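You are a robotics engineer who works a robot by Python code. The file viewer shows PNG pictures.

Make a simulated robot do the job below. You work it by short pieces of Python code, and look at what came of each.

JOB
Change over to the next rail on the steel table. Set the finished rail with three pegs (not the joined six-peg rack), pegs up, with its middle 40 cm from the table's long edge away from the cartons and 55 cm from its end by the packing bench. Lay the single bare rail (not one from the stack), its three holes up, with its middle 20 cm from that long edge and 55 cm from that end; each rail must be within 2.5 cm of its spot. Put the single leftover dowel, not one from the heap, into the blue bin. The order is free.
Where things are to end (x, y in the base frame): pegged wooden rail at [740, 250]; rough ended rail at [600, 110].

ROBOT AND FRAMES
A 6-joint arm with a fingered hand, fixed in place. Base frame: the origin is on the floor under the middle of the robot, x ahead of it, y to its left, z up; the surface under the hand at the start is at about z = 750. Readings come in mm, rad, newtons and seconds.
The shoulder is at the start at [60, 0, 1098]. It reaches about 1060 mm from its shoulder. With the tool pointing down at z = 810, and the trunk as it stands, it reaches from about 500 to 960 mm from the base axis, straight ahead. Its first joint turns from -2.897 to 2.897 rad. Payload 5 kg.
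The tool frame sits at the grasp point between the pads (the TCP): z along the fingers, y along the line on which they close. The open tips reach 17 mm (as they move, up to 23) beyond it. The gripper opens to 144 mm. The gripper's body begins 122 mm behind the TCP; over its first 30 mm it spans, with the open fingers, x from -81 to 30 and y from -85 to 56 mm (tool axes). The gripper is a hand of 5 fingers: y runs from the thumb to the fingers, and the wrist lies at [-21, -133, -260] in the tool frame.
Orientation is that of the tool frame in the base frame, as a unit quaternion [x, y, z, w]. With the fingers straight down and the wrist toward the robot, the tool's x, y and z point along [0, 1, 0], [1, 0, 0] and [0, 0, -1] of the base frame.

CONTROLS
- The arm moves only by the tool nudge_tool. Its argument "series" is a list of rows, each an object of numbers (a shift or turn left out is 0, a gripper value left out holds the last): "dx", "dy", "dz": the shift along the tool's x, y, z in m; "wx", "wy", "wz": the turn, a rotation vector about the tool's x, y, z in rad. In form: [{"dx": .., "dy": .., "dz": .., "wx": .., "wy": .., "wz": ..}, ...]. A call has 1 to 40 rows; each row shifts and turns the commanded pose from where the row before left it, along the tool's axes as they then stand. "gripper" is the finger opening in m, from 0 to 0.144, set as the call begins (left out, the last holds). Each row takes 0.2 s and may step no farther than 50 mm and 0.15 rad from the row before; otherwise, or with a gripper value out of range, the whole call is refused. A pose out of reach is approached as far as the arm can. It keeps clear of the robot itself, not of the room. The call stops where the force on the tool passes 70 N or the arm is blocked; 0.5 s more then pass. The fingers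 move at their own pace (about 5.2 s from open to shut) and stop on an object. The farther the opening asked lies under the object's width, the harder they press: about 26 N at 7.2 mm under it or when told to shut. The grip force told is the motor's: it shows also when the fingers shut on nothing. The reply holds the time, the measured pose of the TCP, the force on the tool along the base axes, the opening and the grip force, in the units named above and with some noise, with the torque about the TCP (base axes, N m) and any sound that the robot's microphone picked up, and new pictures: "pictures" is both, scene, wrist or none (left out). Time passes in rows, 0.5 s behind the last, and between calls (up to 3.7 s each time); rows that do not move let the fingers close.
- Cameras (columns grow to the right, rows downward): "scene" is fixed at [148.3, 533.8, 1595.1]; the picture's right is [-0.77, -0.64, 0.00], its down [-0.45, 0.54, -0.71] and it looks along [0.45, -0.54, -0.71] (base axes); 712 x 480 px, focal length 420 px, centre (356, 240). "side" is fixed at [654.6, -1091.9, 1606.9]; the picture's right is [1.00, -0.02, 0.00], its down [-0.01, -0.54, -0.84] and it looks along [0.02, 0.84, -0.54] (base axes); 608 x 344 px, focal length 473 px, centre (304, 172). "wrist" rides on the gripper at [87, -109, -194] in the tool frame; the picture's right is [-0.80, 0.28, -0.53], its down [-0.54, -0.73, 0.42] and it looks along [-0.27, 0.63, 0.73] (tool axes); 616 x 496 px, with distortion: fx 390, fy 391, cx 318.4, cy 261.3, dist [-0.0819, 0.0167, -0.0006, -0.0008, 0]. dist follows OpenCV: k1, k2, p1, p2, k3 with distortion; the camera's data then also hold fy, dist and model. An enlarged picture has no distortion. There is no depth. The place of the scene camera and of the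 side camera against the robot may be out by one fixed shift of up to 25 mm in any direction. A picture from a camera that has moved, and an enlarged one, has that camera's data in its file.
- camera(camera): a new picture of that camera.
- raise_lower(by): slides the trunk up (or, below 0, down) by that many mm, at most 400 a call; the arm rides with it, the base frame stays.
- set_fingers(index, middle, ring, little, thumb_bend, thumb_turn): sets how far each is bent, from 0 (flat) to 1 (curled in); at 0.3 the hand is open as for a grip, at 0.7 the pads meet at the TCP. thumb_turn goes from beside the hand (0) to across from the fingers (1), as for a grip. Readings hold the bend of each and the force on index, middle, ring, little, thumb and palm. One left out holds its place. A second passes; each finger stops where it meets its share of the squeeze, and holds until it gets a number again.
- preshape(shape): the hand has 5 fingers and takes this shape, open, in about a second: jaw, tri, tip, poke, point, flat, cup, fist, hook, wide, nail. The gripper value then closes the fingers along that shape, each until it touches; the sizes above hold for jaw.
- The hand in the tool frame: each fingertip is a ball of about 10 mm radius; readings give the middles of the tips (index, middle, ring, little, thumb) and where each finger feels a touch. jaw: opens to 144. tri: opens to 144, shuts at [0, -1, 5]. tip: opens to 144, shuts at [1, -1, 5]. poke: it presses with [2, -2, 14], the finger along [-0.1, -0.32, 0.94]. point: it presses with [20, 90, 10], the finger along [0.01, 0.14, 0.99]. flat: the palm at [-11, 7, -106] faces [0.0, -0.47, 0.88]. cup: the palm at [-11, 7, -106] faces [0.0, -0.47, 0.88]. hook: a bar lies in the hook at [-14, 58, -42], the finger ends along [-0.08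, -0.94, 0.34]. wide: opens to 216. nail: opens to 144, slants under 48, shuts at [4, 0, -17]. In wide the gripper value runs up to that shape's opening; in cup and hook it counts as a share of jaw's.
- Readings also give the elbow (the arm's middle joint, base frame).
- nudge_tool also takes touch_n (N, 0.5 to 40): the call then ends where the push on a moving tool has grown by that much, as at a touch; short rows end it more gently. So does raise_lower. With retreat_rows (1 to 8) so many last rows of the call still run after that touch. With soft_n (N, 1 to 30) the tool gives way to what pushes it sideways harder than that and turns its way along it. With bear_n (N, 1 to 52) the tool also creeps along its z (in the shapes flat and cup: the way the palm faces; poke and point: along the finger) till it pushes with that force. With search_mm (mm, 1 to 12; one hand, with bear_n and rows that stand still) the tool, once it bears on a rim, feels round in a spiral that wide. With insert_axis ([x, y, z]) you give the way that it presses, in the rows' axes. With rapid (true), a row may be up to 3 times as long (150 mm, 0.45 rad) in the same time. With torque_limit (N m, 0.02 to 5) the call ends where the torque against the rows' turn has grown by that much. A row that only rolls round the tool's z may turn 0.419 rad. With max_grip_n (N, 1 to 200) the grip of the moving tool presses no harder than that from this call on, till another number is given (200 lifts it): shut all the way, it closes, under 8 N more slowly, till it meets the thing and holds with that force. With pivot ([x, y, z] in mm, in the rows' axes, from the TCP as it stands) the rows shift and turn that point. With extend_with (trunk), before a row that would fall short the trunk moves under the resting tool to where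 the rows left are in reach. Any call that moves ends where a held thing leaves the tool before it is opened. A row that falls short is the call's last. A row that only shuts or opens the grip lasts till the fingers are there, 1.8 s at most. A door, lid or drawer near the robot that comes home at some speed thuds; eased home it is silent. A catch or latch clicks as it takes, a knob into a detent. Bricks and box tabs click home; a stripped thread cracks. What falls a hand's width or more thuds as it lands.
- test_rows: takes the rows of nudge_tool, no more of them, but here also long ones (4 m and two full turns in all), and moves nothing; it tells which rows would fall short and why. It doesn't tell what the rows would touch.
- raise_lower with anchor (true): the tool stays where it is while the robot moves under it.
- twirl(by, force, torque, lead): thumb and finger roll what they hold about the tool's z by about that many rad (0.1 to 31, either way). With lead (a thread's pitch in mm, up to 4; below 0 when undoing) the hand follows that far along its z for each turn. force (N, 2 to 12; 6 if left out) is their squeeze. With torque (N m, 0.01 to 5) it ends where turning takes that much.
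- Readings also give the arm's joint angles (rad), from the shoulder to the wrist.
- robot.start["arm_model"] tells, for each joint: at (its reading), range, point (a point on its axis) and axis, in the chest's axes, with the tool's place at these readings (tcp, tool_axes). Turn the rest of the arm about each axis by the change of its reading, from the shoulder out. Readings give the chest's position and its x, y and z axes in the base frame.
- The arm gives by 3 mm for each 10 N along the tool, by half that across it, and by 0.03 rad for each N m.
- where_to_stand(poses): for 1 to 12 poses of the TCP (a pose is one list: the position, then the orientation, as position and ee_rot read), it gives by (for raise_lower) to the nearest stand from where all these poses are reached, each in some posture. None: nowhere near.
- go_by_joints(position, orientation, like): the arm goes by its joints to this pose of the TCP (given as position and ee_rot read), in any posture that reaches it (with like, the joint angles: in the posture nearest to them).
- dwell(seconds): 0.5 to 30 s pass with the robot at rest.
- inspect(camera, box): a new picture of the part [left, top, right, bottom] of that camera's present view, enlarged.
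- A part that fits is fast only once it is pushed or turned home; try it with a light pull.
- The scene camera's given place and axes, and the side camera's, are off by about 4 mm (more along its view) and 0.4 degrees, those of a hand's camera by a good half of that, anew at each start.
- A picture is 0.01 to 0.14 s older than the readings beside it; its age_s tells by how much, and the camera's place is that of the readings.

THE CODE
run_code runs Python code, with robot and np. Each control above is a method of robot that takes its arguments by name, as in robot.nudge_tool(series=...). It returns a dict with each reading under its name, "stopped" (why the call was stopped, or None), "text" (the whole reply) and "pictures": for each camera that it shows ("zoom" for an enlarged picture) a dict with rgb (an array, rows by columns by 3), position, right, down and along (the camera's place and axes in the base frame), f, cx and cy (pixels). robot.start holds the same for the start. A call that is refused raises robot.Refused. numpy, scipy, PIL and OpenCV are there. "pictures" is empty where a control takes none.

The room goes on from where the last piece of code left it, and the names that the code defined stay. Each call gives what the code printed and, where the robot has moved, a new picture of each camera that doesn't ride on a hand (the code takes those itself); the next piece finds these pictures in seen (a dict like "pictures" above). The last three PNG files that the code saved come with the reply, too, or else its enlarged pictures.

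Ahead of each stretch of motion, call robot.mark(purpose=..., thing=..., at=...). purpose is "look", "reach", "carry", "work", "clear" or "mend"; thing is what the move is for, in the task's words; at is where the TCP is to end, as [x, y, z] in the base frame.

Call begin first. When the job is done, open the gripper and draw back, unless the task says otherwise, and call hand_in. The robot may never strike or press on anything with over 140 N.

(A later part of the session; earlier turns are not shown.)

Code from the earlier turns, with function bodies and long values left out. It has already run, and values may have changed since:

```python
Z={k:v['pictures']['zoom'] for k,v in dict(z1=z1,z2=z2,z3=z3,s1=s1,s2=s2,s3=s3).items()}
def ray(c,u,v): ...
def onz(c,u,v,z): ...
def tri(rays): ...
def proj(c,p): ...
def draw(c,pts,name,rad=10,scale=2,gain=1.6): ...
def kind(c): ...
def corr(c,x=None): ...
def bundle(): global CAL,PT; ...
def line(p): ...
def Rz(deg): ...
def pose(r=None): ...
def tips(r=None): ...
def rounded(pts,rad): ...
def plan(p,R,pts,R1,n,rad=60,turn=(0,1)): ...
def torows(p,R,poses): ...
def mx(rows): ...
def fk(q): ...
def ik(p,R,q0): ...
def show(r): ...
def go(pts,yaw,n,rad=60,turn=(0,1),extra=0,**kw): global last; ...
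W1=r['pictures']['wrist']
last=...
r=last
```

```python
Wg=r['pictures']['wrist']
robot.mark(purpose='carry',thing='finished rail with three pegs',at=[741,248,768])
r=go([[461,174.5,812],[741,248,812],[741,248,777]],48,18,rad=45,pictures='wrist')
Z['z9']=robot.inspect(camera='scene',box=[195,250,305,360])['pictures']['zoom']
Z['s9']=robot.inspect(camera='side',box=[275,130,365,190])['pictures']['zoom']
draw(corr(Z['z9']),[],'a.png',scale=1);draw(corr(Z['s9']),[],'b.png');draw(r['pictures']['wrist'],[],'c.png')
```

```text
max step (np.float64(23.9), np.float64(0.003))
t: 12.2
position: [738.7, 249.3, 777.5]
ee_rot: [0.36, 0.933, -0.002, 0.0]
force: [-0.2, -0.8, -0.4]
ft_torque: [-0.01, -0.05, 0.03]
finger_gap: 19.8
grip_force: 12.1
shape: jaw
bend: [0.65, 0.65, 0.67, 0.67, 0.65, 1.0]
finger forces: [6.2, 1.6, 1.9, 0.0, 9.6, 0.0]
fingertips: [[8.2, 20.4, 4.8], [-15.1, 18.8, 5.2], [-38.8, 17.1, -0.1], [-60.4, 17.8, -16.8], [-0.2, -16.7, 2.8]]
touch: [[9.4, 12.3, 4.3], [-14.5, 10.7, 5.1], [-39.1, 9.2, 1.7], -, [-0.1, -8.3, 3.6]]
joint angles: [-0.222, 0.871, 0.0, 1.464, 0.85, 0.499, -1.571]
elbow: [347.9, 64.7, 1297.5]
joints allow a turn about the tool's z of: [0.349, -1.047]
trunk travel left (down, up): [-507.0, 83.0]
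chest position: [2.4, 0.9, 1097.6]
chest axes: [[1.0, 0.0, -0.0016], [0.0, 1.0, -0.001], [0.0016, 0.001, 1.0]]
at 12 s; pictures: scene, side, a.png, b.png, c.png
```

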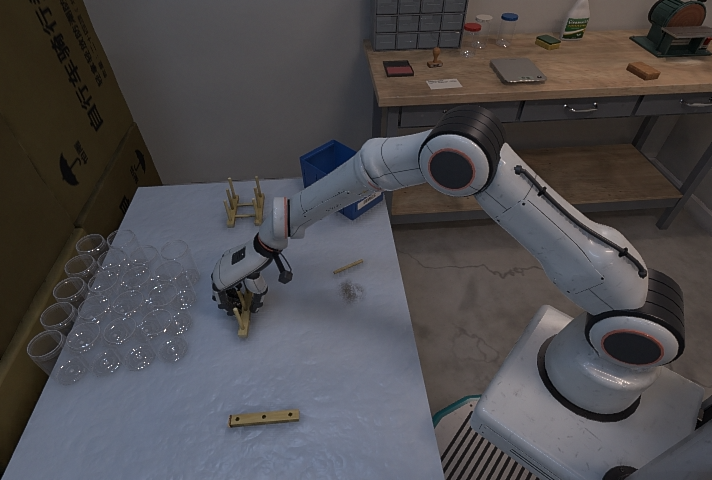

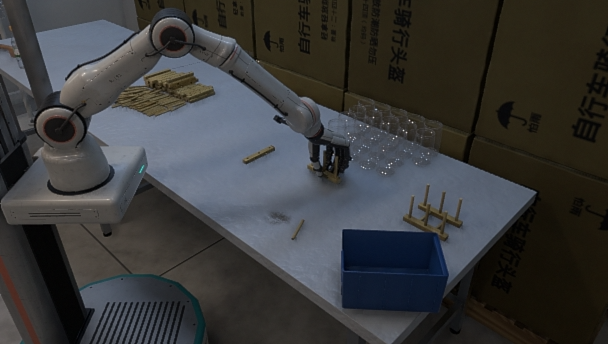

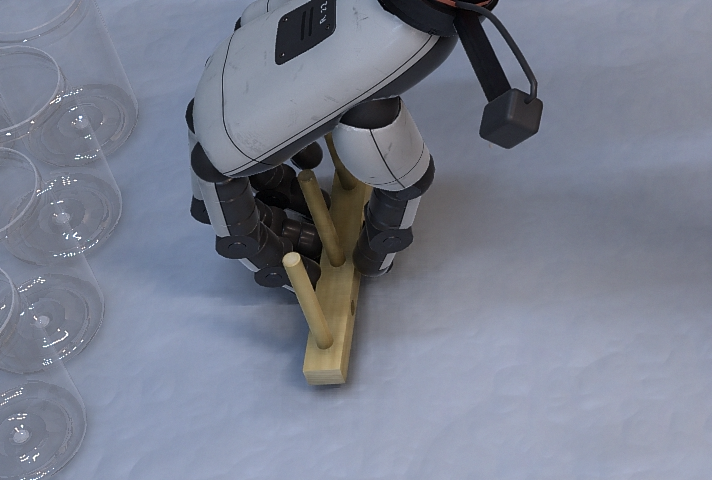

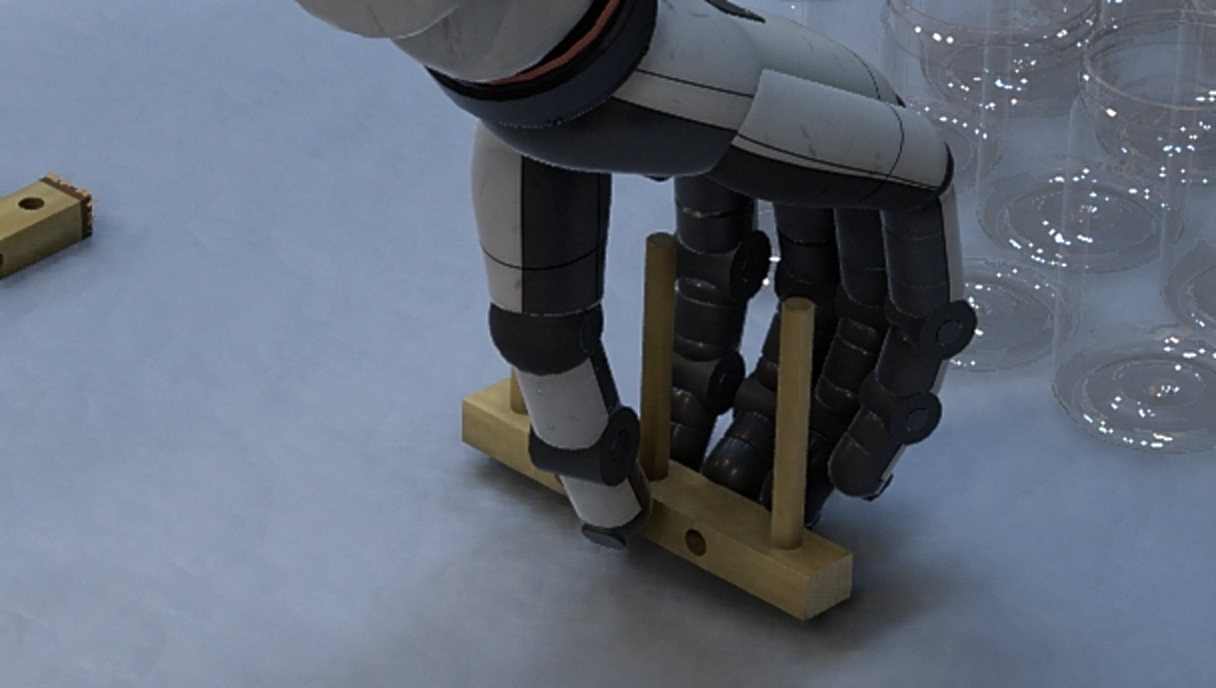

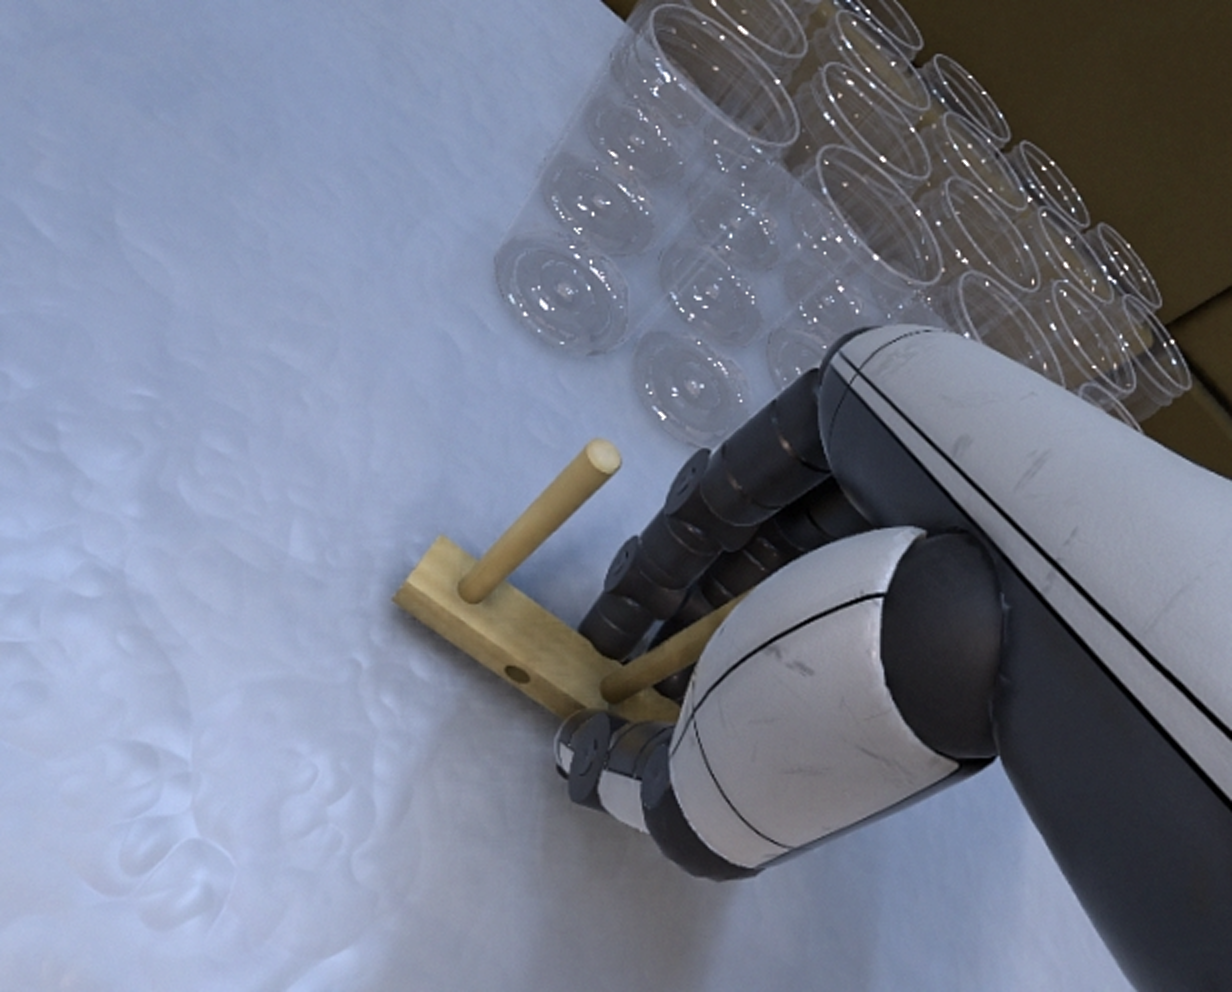

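```python
last=robot.nudge_tool(series=[dict(dz=d/1000) for d in (3,3,2,1.5,1,1)],touch_n=2); r=last
print(r['text'])
if r['position'][2]<769.5:
    robot.mark(purpose='clear',thing='finished rail with three pegs',at=[740,249,885])
    last=robot.nudge_tool(series=[dict(dx=0.0)],gripper=0.040,pictures='wrist'); r=last
    print(r['text'])
    draw(r['pictures']['wrist'],[],'c.png',scale=1)
Z['z9']=robot.inspect(camera='scene',box=[195,250,305,360])['pictures']['zoom']
Z['s9']=robot.inspect(camera='side',box=[275,130,365,190])['pictures']['zoom']
draw(corr(Z['z9']),[],'a.png',scale=1);draw(corr(Z['s9']),[],'b.png',scale=1)
```

```text
t: 14.2
position: [740.0, 250.4, 767.7]
ee_rot: [0.36, 0.933, -0.002, 0.0]
force: [0.4, -0.5, -0.9]
ft_torque: [0.0, 0.0, 0.0]
finger_gap: 19.9
grip_force: 11.6
shape: jaw
bend: [0.65, 0.65, 0.66, 0.67, 0.65, 1.0]
finger forces: [5.9, 1.7, 1.8, 0.0, 9.5, 0.0]
fingertips: [[8.5, 18.7, 5.3], [-15.1, 18.8, 5.2], [-38.7, 17.1, 0.8], [-60.4, 17.8, -16.8], [-0.4, -18.4, 3.2]]
touch: [[9.1, 12.6, 4.4], [-14.4, 10.3, 4.9], [-38.6, 9.4, 3.6], -, [-0.7, -9.4, 3.2]]
joint angles: [-0.222, 0.89, 0.0, 1.459, 0.876, 0.489, -1.593]
elbow: [348.4, 64.0, 1290.5]
joints allow a turn about the tool's z of: [0.349, -1.047]
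trunk travel left (down, up): [-507.0, 83.0]
chest position: [2.4, 0.9, 1097.6]
chest axes: [[1.0, 0.0, -0.0016], [0.0, 1.0, -0.001], [0.0016, 0.001, 1.0]]
stopped in row 6: the force on the tool changed by as much as was asked; the commanded pose now lies on the row's line, as far along as the tool got
t: 15.6
position: [739.6, 249.3, 767.3]
ee_rot: [0.36, 0.933, -0.001, -0.001]
force: [0.0, 0.8, 1.2]
mean force: [0.04, 0.05, 0.35]
ft_torque: [0.0, 0.01, 0.02]
finger_gap: 41.8
grip_force: 0.2
shape: jaw
bend: [0.58, 0.59, 0.59, 0.59, 0.58, 1.0]
finger forces: [0.2, 0.0, 0.1, 0.0, 0.0, 0.1]
fingertips: [[9.6, 32.0, 4.9], [-16.1, 29.7, 5.3], [-39.5, 31.2, 0.6], [-60.0, 33.0, -17.8], [-0.2, -30.4, 3.9]]
joint angles: [-0.22, 0.89, 0.0, 1.461, 0.878, 0.49, -1.599]
elbow: [351.3, 63.4, 1290.3]
joints allow a turn about the tool's z of: [0.349, -1.047]
trunk travel left (down, up): [-507.0, 83.0]
chest position: [2.4, 0.8, 1097.6]
chest axes: [[1.0, 0.0, -0.0016], [0.0, 1.0, -0.001], [0.0016, 0.001, 1.0]]
at 16 s; pictures: scene, side, c.png, a.png, b.png
```

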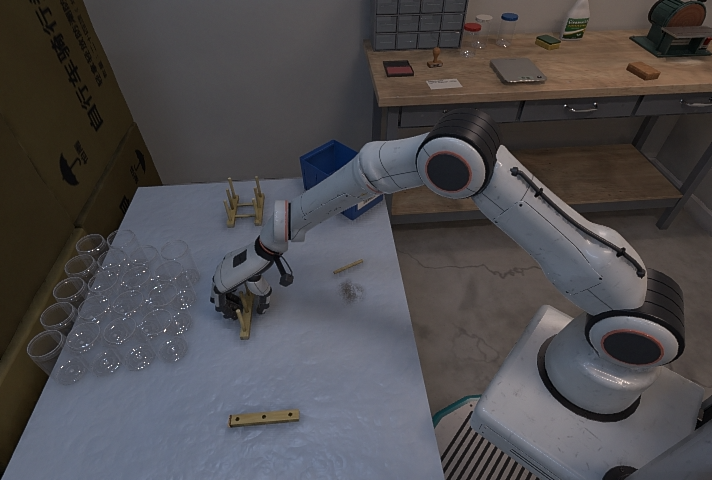

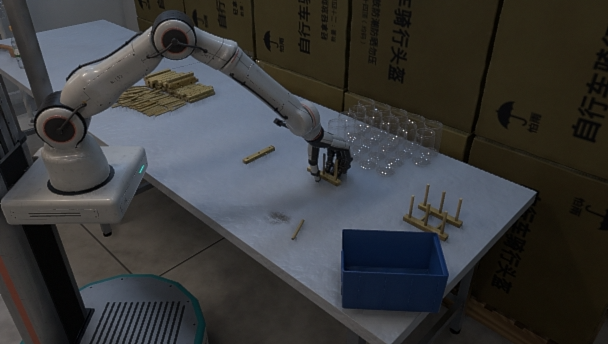

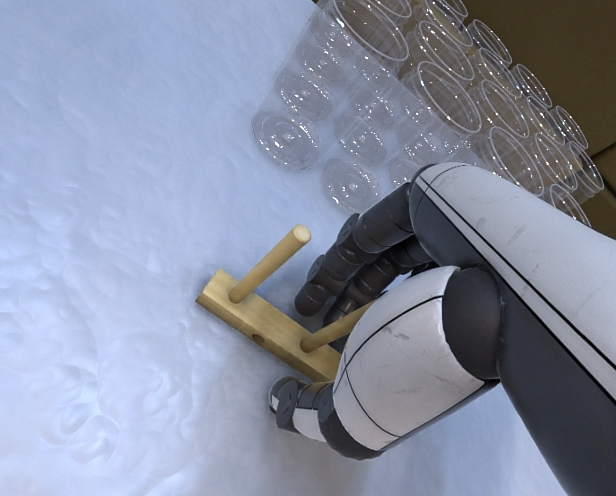

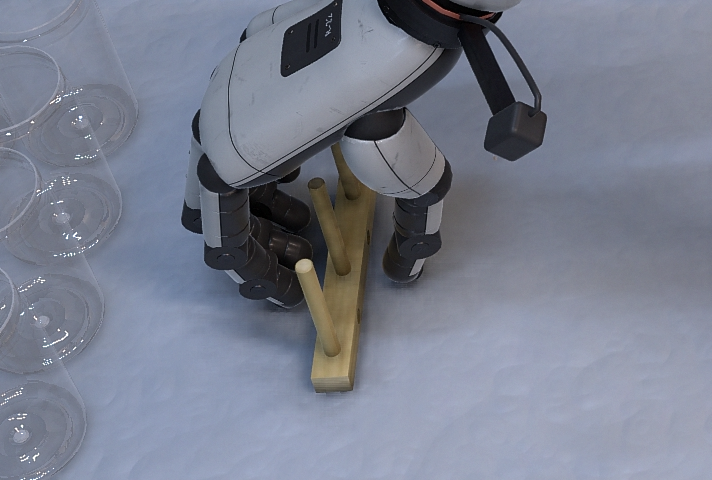

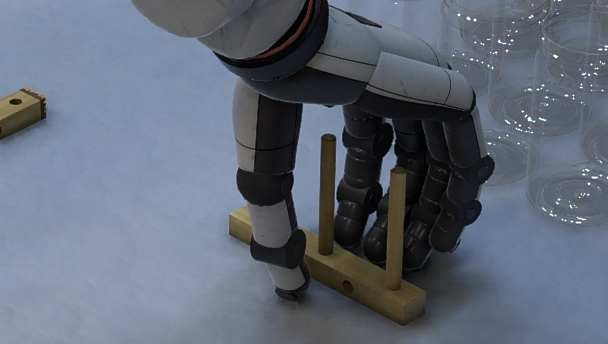

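```python
def sim(pts,yaw,n,rad=60,turn=(0,1)):
    p,R=pose(); q=np.array(last['joint angles']); R1=Rz(yaw) if np.isscalar(yaw) else yaw
    for p1,Ri in plan(p,R,pts,R1,n,rad,turn):
        q1,c=ik(p1,Ri,q); print(p1,round(np.degrees(np.arctan2(Ri[1,1],Ri[0,1]))),q1.round(2).tolist(),round(abs(q1-q).max()/0.2,2),round(c,2)); q=q1
r=go([[739.8,249.8,882]],47.8,8)
assert r['stopped'] is None
robot.mark(purpose='reach',thing='single bare rail',at=[512,394,767])
r=go([[620,318,890],[511.5,394,850],[511.5,394,792]],-43,20,rad=60,turn=(0.0,0.93),gripper=0.036,pictures='wrist')
W2=r['pictures']['wrist']
Z['z10']=robot.inspect(camera='scene',box=[200,350,330,460])['pictures']['zoom']
Z['s10']=robot.inspect(camera='side',box=[215,115,305,175])['pictures']['zoom']
draw(corr(Z['z10']),tips(),'a.png');draw(corr(Z['s10']),tips(),'b.png');draw(corr(W2),[PT['h1'],PT['h2'],PT['h3']],'c.png',rad=4.5)
```

```text
max step (np.float64(18.0), np.float64(0.0))
t: 17.6
position: [737.3, 251.9, 881.6]
ee_rot: [0.36, 0.933, -0.001, 0.0]
force: [-0.5, -0.9, -0.6]
ft_torque: [-0.01, 0.01, -0.02]
finger_gap: 41.5
grip_force: 0.1
shape: jaw
bend: [0.59, 0.59, 0.59, 0.59, 0.58, 1.0]
finger forces: [0.0, 0.0, 0.0, 0.0, 0.0, 0.0]
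fingertips: [[9.2, 29.9, 4.9], [-16.1, 29.7, 5.3], [-39.5, 31.2, 0.6], [-60.1, 34.0, -16.7], [-0.2, -30.4, 3.9]]
joint angles: [-0.225, 0.696, 0.0, 1.475, 0.579, 0.621, -1.332]
elbow: [308.4, 57.9, 1344.6]
joints allow a turn about the tool's z of: [0.175, -1.047]
trunk travel left (down, up): [-507.0, 83.0]
chest position: [2.3, 0.8, 1097.6]
chest axes: [[1.0, 0.0, -0.0015], [0.0, 1.0, -0.001], [0.0015, 0.001, 1.0]]
max step (np.float64(19.9), np.float64(0.134))
t: 22.5
position: [512.4, 390.0, 790.5]
ee_rot: [0.917, 0.4, 0.003, -0.001]
force: [-0.3, 1.2, -0.8]
ft_torque: [0.03, 0.01, 0.04]
finger_gap: 34.6
grip_force: 0.0
shape: jaw
bend: [0.6, 0.6, 0.6, 0.6, 0.6, 1.0]
finger forces: [0.0, 0.0, 0.0, 0.0, 0.0, 0.0]
fingertips: [[9.4, 27.5, 5.6], [-16.7, 27.7, 6.0], [-38.9, 29.0, 1.4], [-60.0, 31.4, -16.2], [-0.1, -28.8, 3.9]]
joint angles: [-0.939, 0.75, 0.0, 1.658, -1.117, 1.161, 1.915]
elbow: [218.9, 214.7, 1328.4]
joints allow a turn about the tool's z of: [2.269, -1.222]
trunk travel left (down, up): [-507.0, 83.0]
chest position: [1.9, 1.3, 1096.6]
chest axes: [[1.0, 0.0, -0.0008], [0.0, 1.0, -0.0018], [0.0008, 0.0018, 1.0]]
at 22 s; pictures: scene, side, a.png, b.png, c.png
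```

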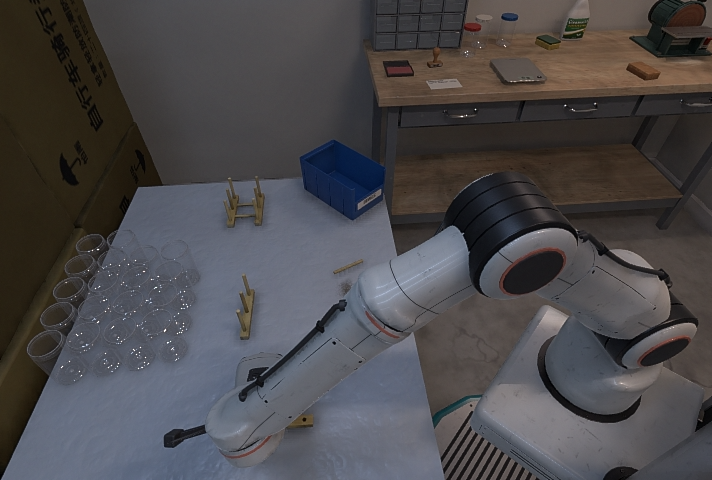

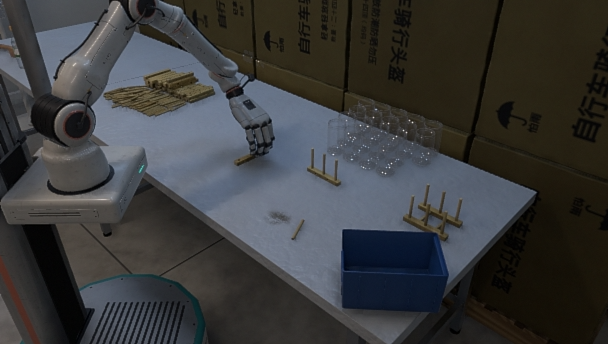

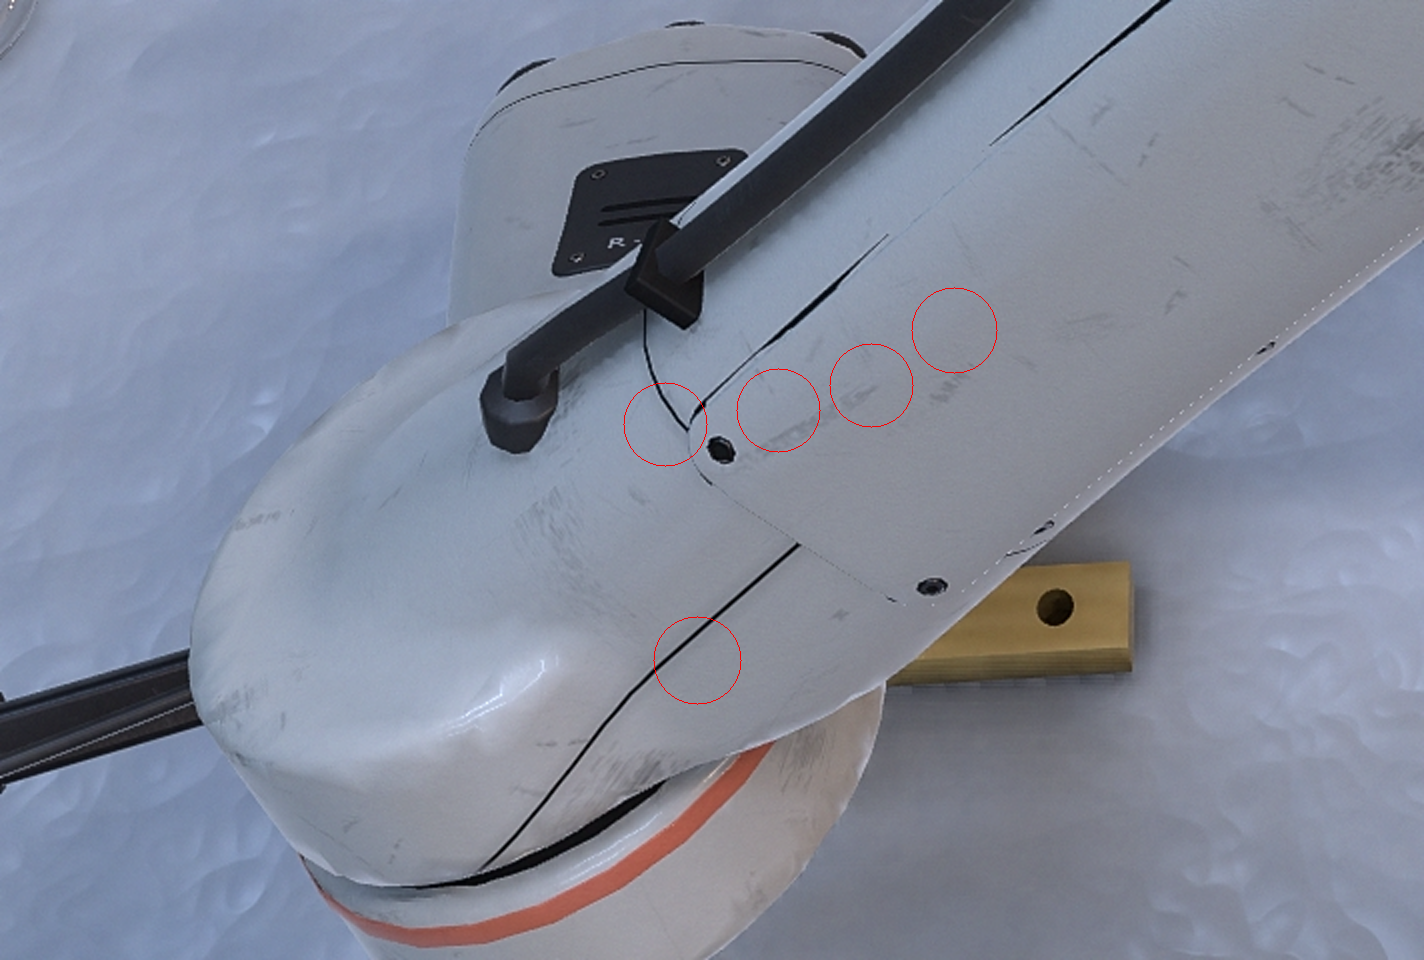

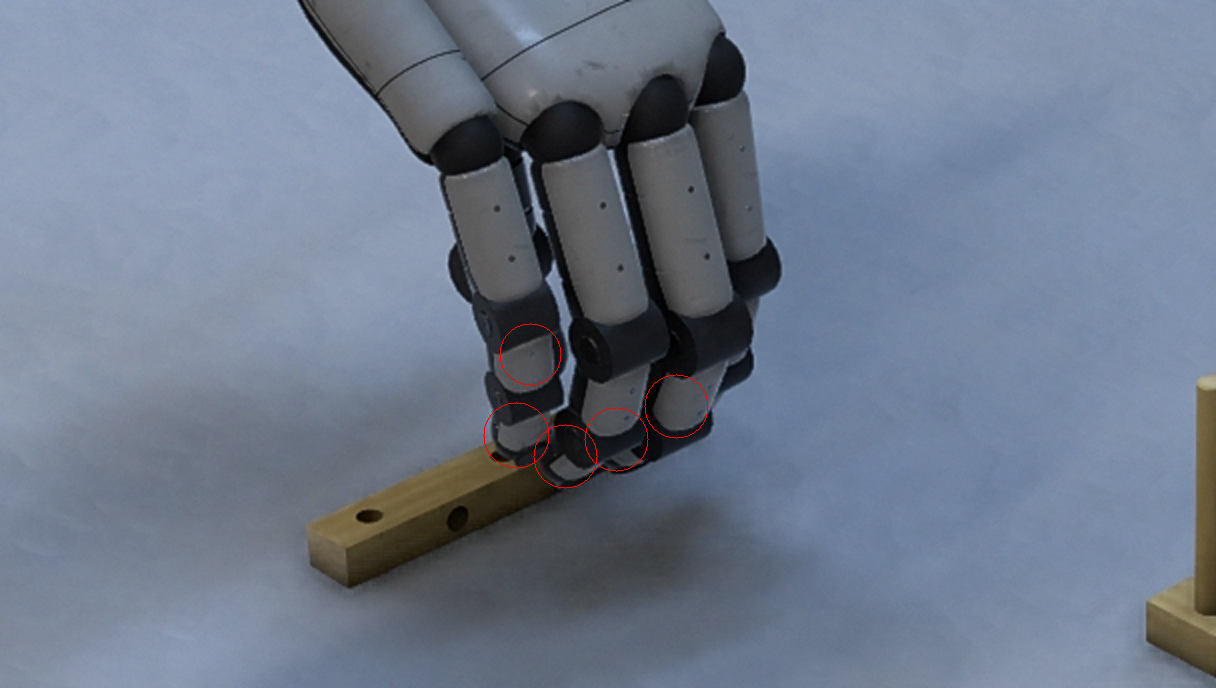

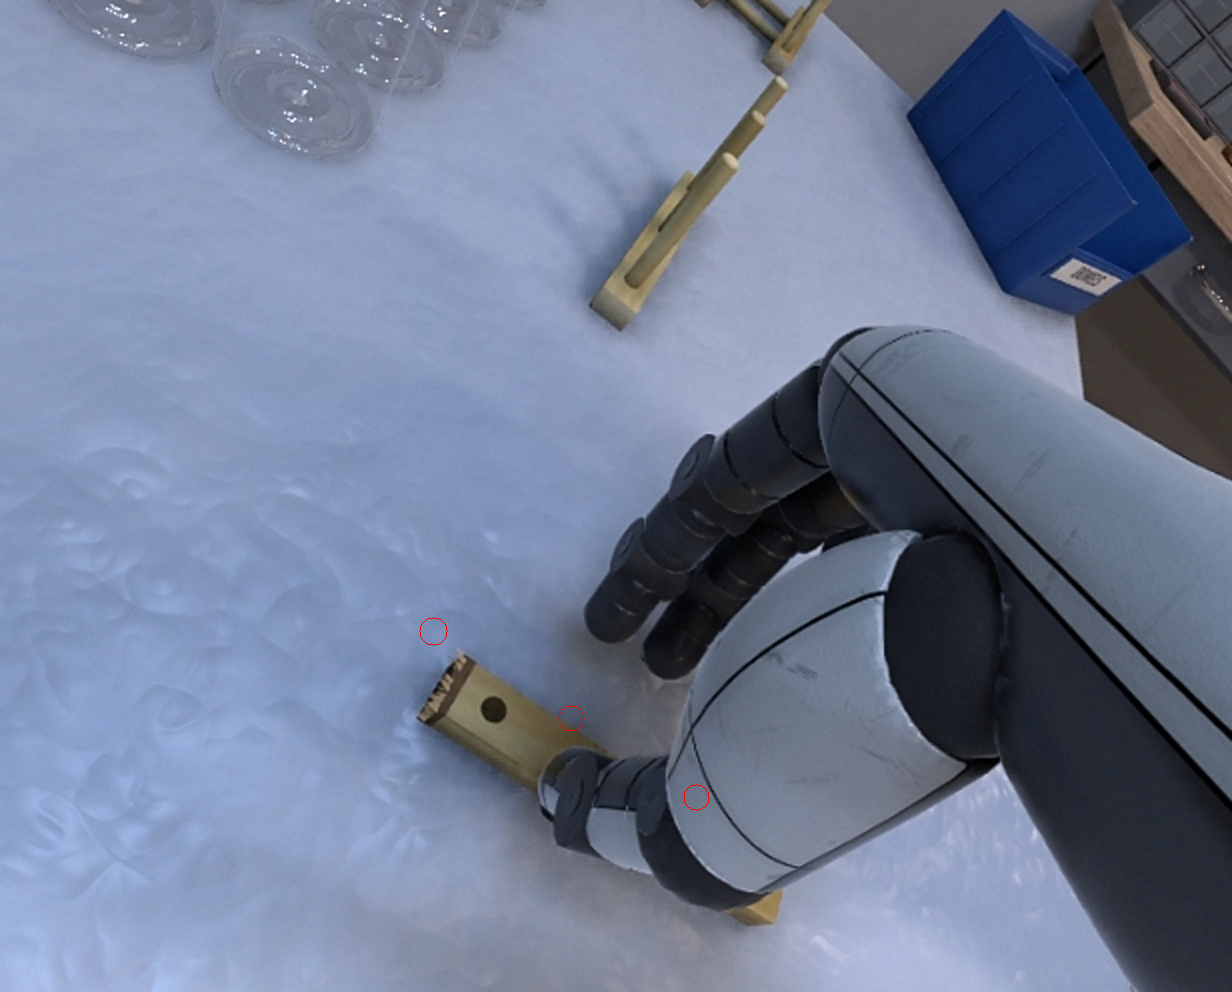

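```python
Z['w4']=robot.inspect(camera='wrist',box=[190,300,330,410])['pictures']['zoom']
Z['z11']=robot.inspect(camera='scene',box=[200,265,300,350])['pictures']['zoom']
Z['s11']=robot.inspect(camera='side',box=[285,140,365,195])['pictures']['zoom']
print('h1',tri([ray(corr(Z['z10']),1055/2,607/2),ray(corr(Z['s10']),369/2,516/2)]))
print('corners',tri([ray(corr(Z['z10']),1128/2,561/2),ray(corr(Z['s10']),347/2,547/2)]),tri([ray(corr(Z['z10']),1130/2,644/2),ray(corr(Z['s10']),307/2,526/2)]))
print('h3',onz(corr(W2),494/2,710/2,765.8))
a=onz(corr(Z['z10']),1130/2,644/2,765.6);b=onz(corr(Z['z10']),922/2,657/2,765.6);print(a,b,np.degrees(np.arctan2(*(b-a)[1::-1])))
a=onz(corr(Z['s10']),307/2,526/2,765.6);b=onz(corr(Z['s10']),490/2,442/2,765.6);print(a,b,np.degrees(np.arctan2(*(b-a)[1::-1])))
print('wrist corner',onz(corr(W2),775/2,924/2,750.3),onz(corr(W2),429/2,724/2,750.3))
```

```text
h1 (array([445.5, 345.5, 765.9]), array([0.3, 0.3]))
corners (array([440.3, 327.2, 765.9]), array([0., 0.])) (array([426.7, 340.5, 765.5]), array([0., 0.]))
h3 [521.2 419.2 765.8]
[426.8 340.5 765.6] [461.1 373.  765.6] 43.43485287165008
[426.7 340.3 765.6] [478.9 390.4 765.6] 43.82699358656508
wrist corner [421.4 329.7 750.3] [524.2 434.3 750.3]
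at 22 s; pictures: 048_zoom.png, 049_zoom.png, 050_zoom.png
```

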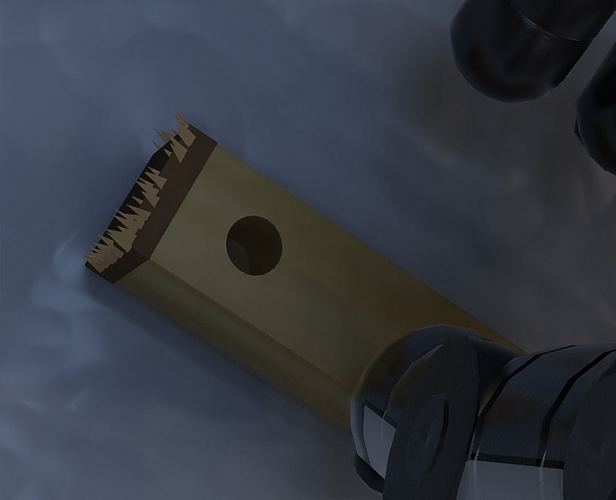

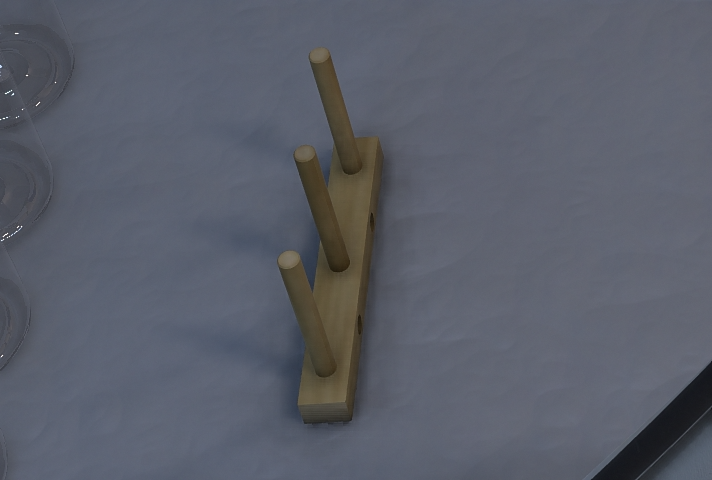

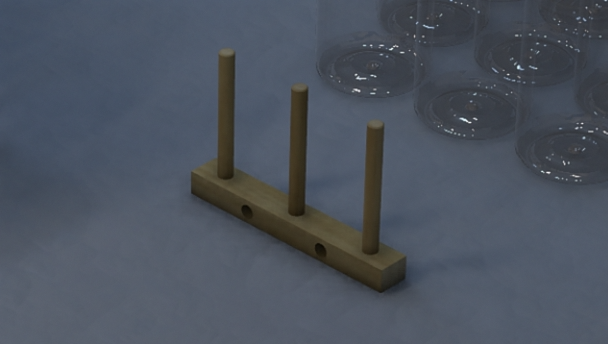

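```python
print('pegged mid',tri([ray(corr(Z['z11']),305,153),ray(corr(Z['s11']),299.5,88)]))
robot.mark(purpose='reach',thing='single bare rail',at=[484,382,767])
r=go([[483.3,382.5,789],[483.3,382.5,767.3]],-43.5,7,rad=14,pictures='wrist')
print(tips())
Z['s10']=robot.inspect(camera='side',box=[205,120,295,180])['pictures']['zoom']
draw(corr(Z['s10']),[[445.5,345.5,765.9]],'b.png',rad=4.5);draw(corr(r['pictures']['wrist']),[[521.5,419,765.8]],'c.png',rad=4.5)
```

```text
pegged mid (array([739.2, 249.2, 843.1]), array([0., 0.]))
max step (np.float64(8.4), np.float64(0.002))
t: 24.2
position: [483.6, 383.8, 768.8]
ee_rot: [0.918, 0.396, 0.0, 0.001]
force: [-0.4, -0.5, -0.9]
ft_torque: [-0.03, -0.02, 0.0]
finger_gap: 34.6
grip_force: 0.0
shape: jaw
bend: [0.6, 0.6, 0.6, 0.6, 0.6, 1.0]
finger forces: [0.1, 0.1, 0.0, 0.0, 0.1, 0.1]
fingertips: [[9.4, 27.5, 5.6], [-16.7, 27.7, 6.0], [-38.9, 29.0, 1.4], [-60.0, 31.4, -16.2], [-0.1, -28.8, 3.9]]
joint angles: [-0.976, 0.756, 0.0, 1.721, -1.115, 1.133, 1.998]
elbow: [211.6, 223.9, 1327.3]
joints allow a turn about the tool's z of: [2.269, -1.222]
trunk travel left (down, up): [-507.0, 83.0]
chest position: [1.8, 1.3, 1096.6]
chest axes: [[1.0, 0.0, -0.0007], [0.0, 1.0, -0.0018], [0.0007, 0.0018, 1.0]]
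[[510.1 371.8 763.2]
 [492.3 352.6 762.9]
 [478.  335.6 767.5]
 [465.3 318.6 785.1]
 [462.6 403.5 764.8]]
at 24 s; pictures: scene, side, b.png, c.png
```

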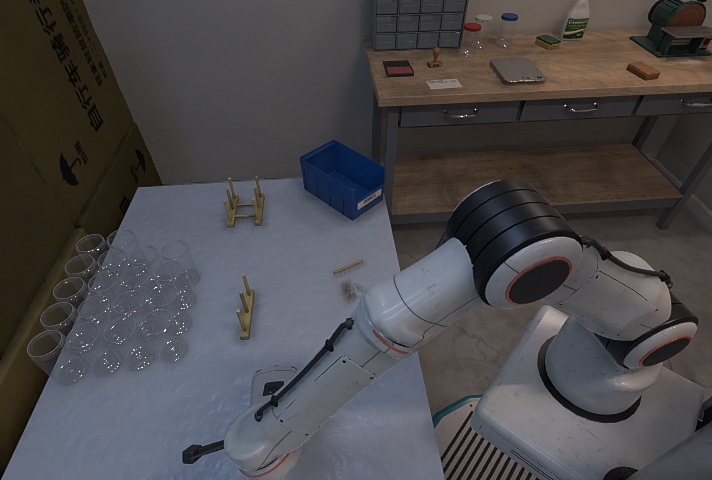

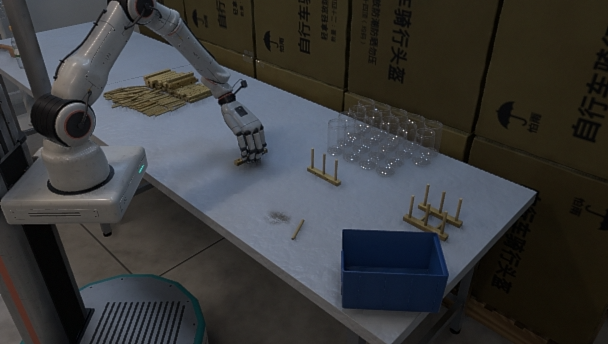

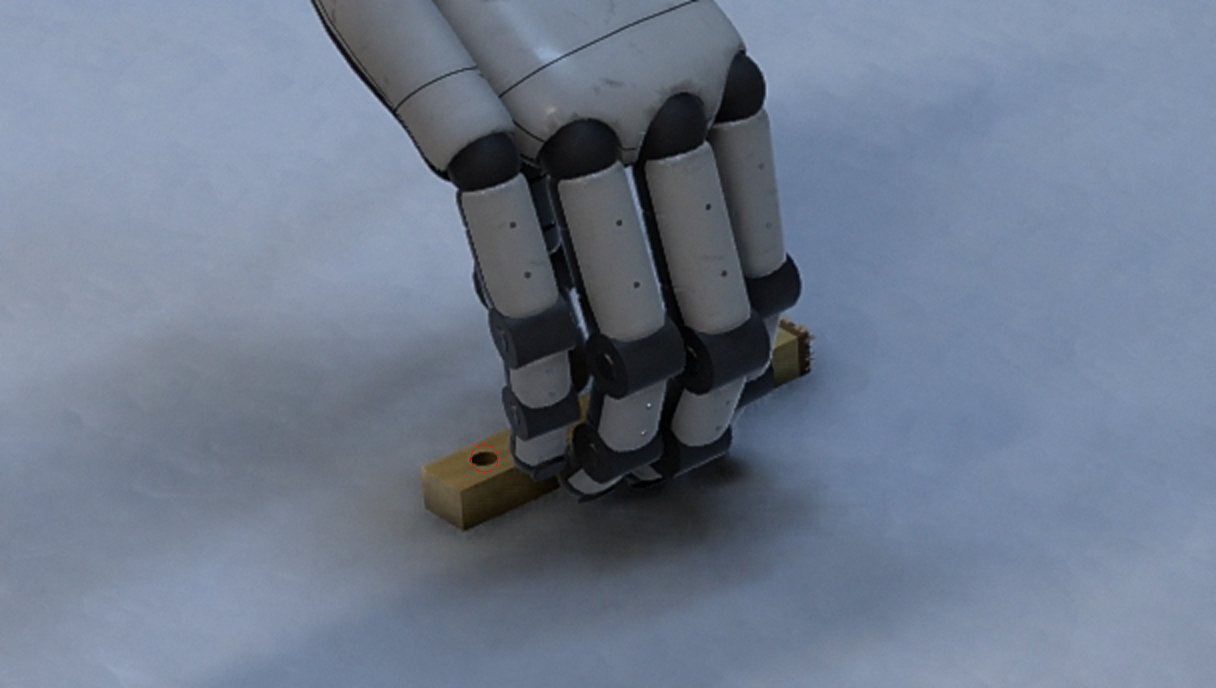

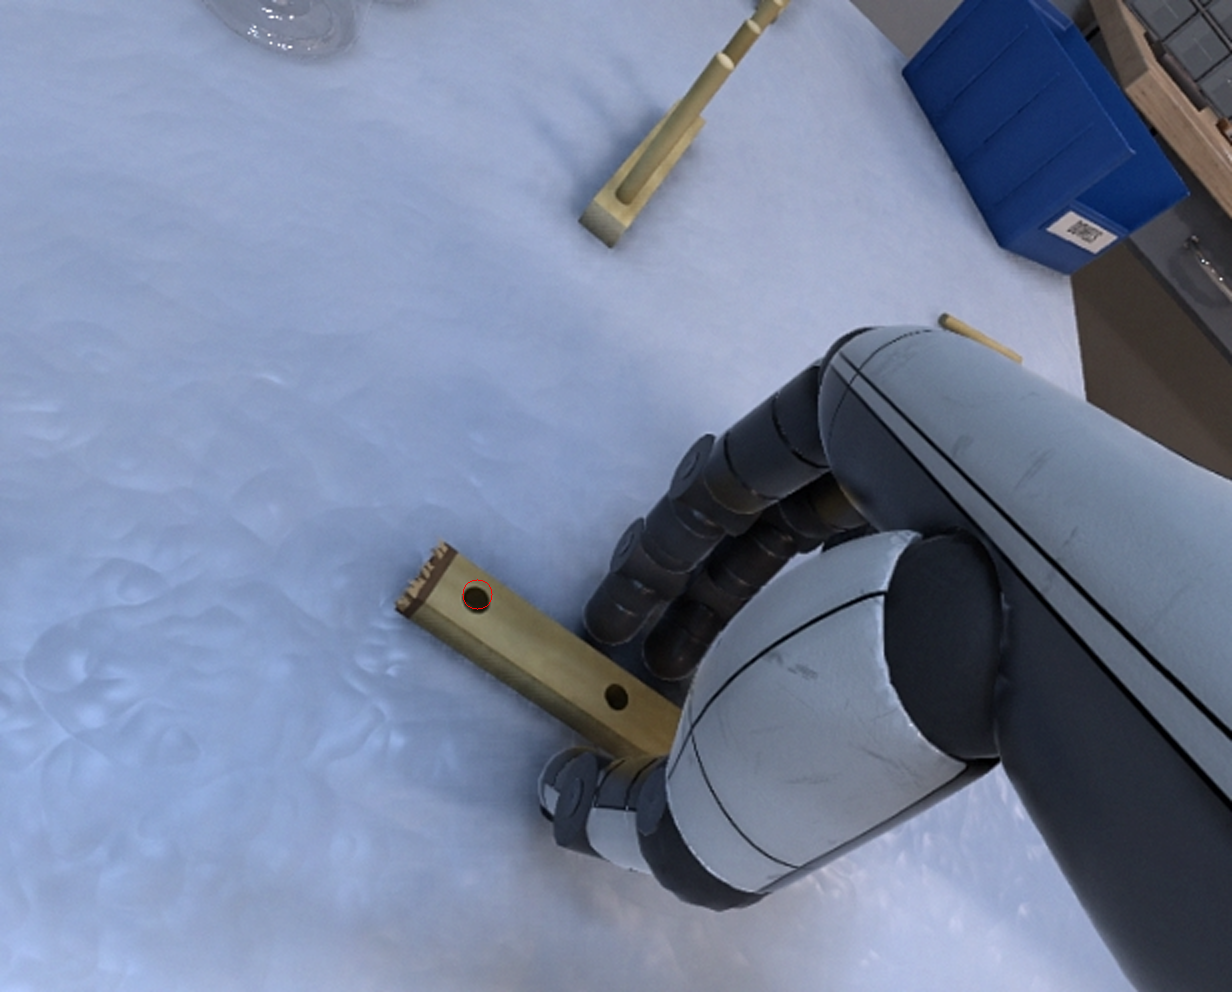

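```python
last=robot.nudge_tool(series=[dict(dz=0.001),dict(dz=0.0007)]+[dict(dx=0.0)]*4,gripper=0.011,max_grip_n=12,pictures='wrist'); r=last
print(r['text']); print(tips())
draw(r['pictures']['wrist'],[],'c.png')
```

```text
t: 25.6
position: [483.6, 384.5, 766.7]
ee_rot: [0.918, 0.396, 0.001, 0.0]
force: [-0.3, 0.2, 5.0]
mean force: [-0.01, 0.21, 4.72]
ft_torque: [-0.01, -0.03, 0.03]
finger_gap: 18.6
grip_force: 11.9
shape: jaw
bend: [0.66, 0.66, 0.67, 0.68, 0.65, 1.0]
finger forces: [9.3, 1.4, 1.9, 0.1, 10.6, 0.0]
fingertips: [[7.0, 18.9, 4.9], [-16.0, 18.0, 5.2], [-39.2, 16.4, 0.0], [-60.8, 16.3, -17.8], [1.2, -18.0, 2.5]]
touch: [[9.7, 13.1, 8.5], [-14.9, 10.5, 5.1], [-37.5, 7.9, 2.7], -, [-0.2, -9.4, 3.9]]
joint angles: [-0.974, 0.759, 0.0, 1.719, -1.119, 1.127, 2.005]
elbow: [212.6, 224.8, 1327.5]
joints allow a turn about the tool's z of: [2.269, -1.222]
trunk travel left (down, up): [-507.0, 83.0]
chest position: [1.6, 1.1, 1096.6]
chest axes: [[1.0, -0.0001, -0.0005], [0.0001, 1.0, -0.0017], [0.0005, 0.0017, 1.0]]
[[502.2 376.6 761.8]
 [485.7 360.5 761.5]
 [468.6 344.7 766.6]
 [453.7 329.1 784.4]
 [471.3 397.7 764.2]]
at 26 s; pictures: scene, side, c.png
```

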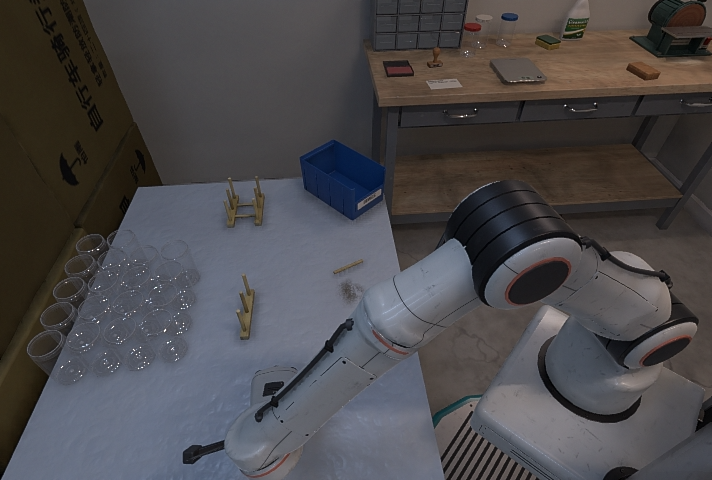

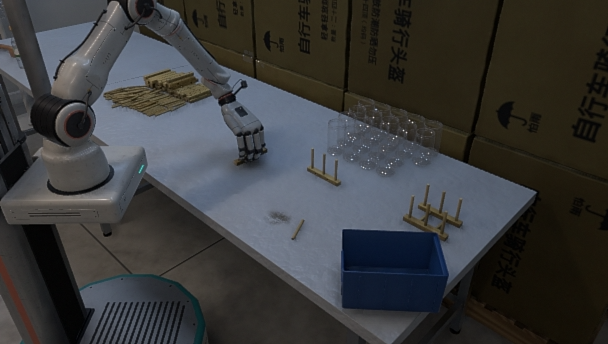

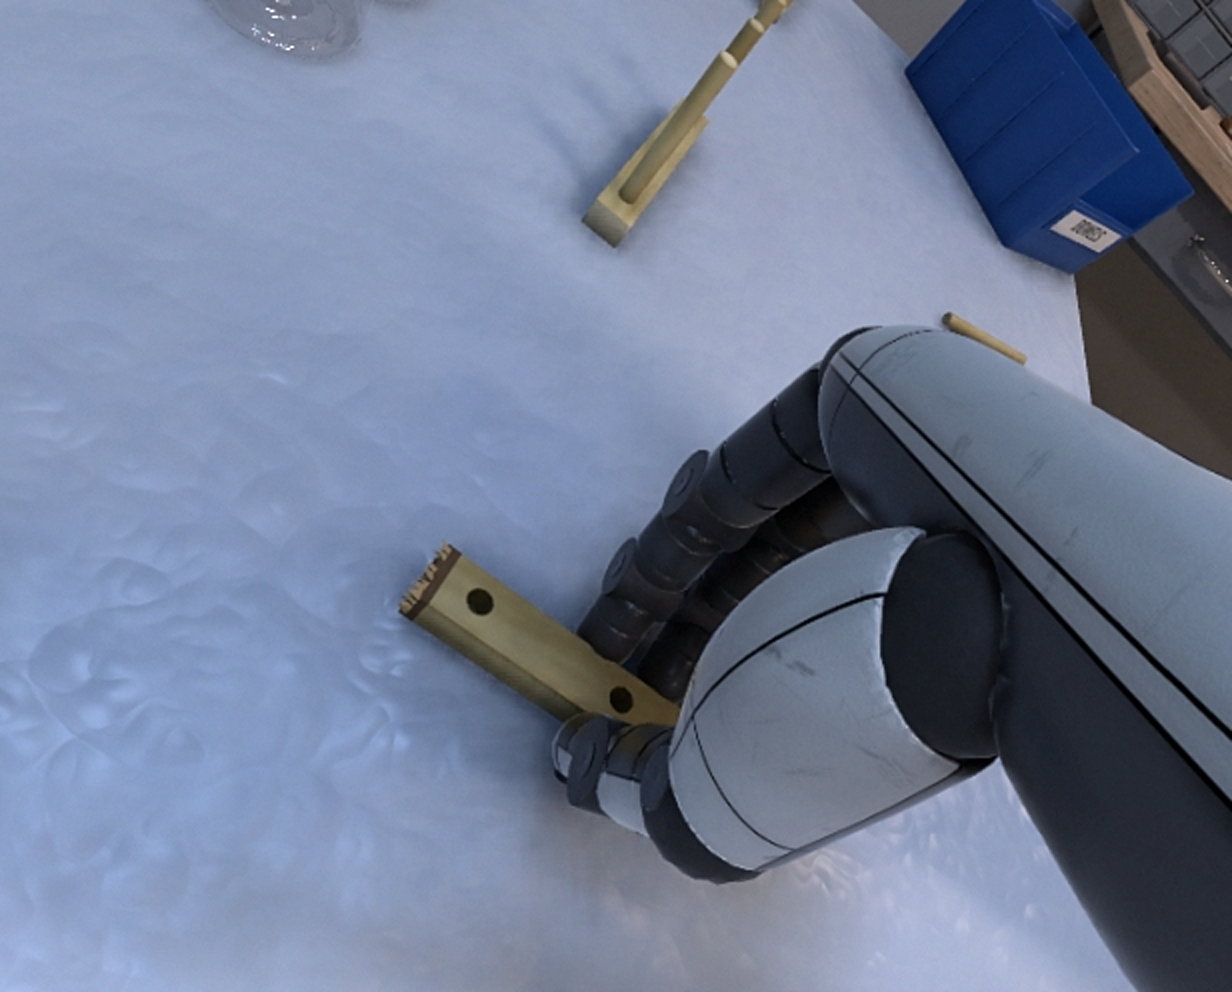

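```python
robot.mark(purpose='carry',thing='single bare rail',at=[601,110,767])
r=go([[483.6,384.5,812],[601,110,812],[601,110,777]],-42,17,rad=45,pictures='wrist')
Z['s10']=robot.inspect(camera='side',box=[235,160,335,245])['pictures']['zoom']
Z['z10']=robot.inspect(camera='scene',box=[270,250,380,350])['pictures']['zoom']
draw(corr(Z['s10']),[],'b.png');draw(corr(Z['z10']),[],'a.png',scale=1);draw(corr(r['pictures']['wrist']),[PT['dw_far'],PT['dw_near']],'c.png',rad=4.5)
```

```text
max step (np.float64(26.0), np.float64(0.002))
t: 29.3
position: [599.9, 108.8, 777.5]
ee_rot: [0.913, 0.407, -0.005, 0.004]
force: [-0.5, -0.1, 0.7]
ft_torque: [0.02, 0.04, 0.03]
finger_gap: 19.0
grip_force: 12.1
shape: jaw
bend: [0.66, 0.66, 0.67, 0.68, 0.65, 1.0]
finger forces: [6.8, 1.6, 1.7, 0.1, 10.1, 0.1]
fingertips: [[9.4, 18.1, 4.7], [-16.0, 18.0, 5.2], [-39.4, 16.1, 1.1], [-60.8, 16.3, -17.8], [0.0, -17.1, 3.2]]
touch: [[9.3, 11.0, 5.1], [-15.3, 9.7, 4.8], [-39.2, 9.2, 2.7], -, [0.3, -9.8, 3.7]]
joint angles: [-0.405, 0.576, 0.0, 2.039, -1.431, 0.723, 2.032]
elbow: [267.7, 87.6, 1373.8]
joints allow a turn about the tool's z of: [2.793, -0.524]
trunk travel left (down, up): [-507.0, 83.0]
chest position: [0.7, 0.7, 1097.9]
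chest axes: [[1.0, 0.0, -0.0012], [0.0, 1.0, -0.0009], [0.0012, 0.0009, 1.0]]
at 29 s; pictures: scene, side, b.png, a.png, c.png
```

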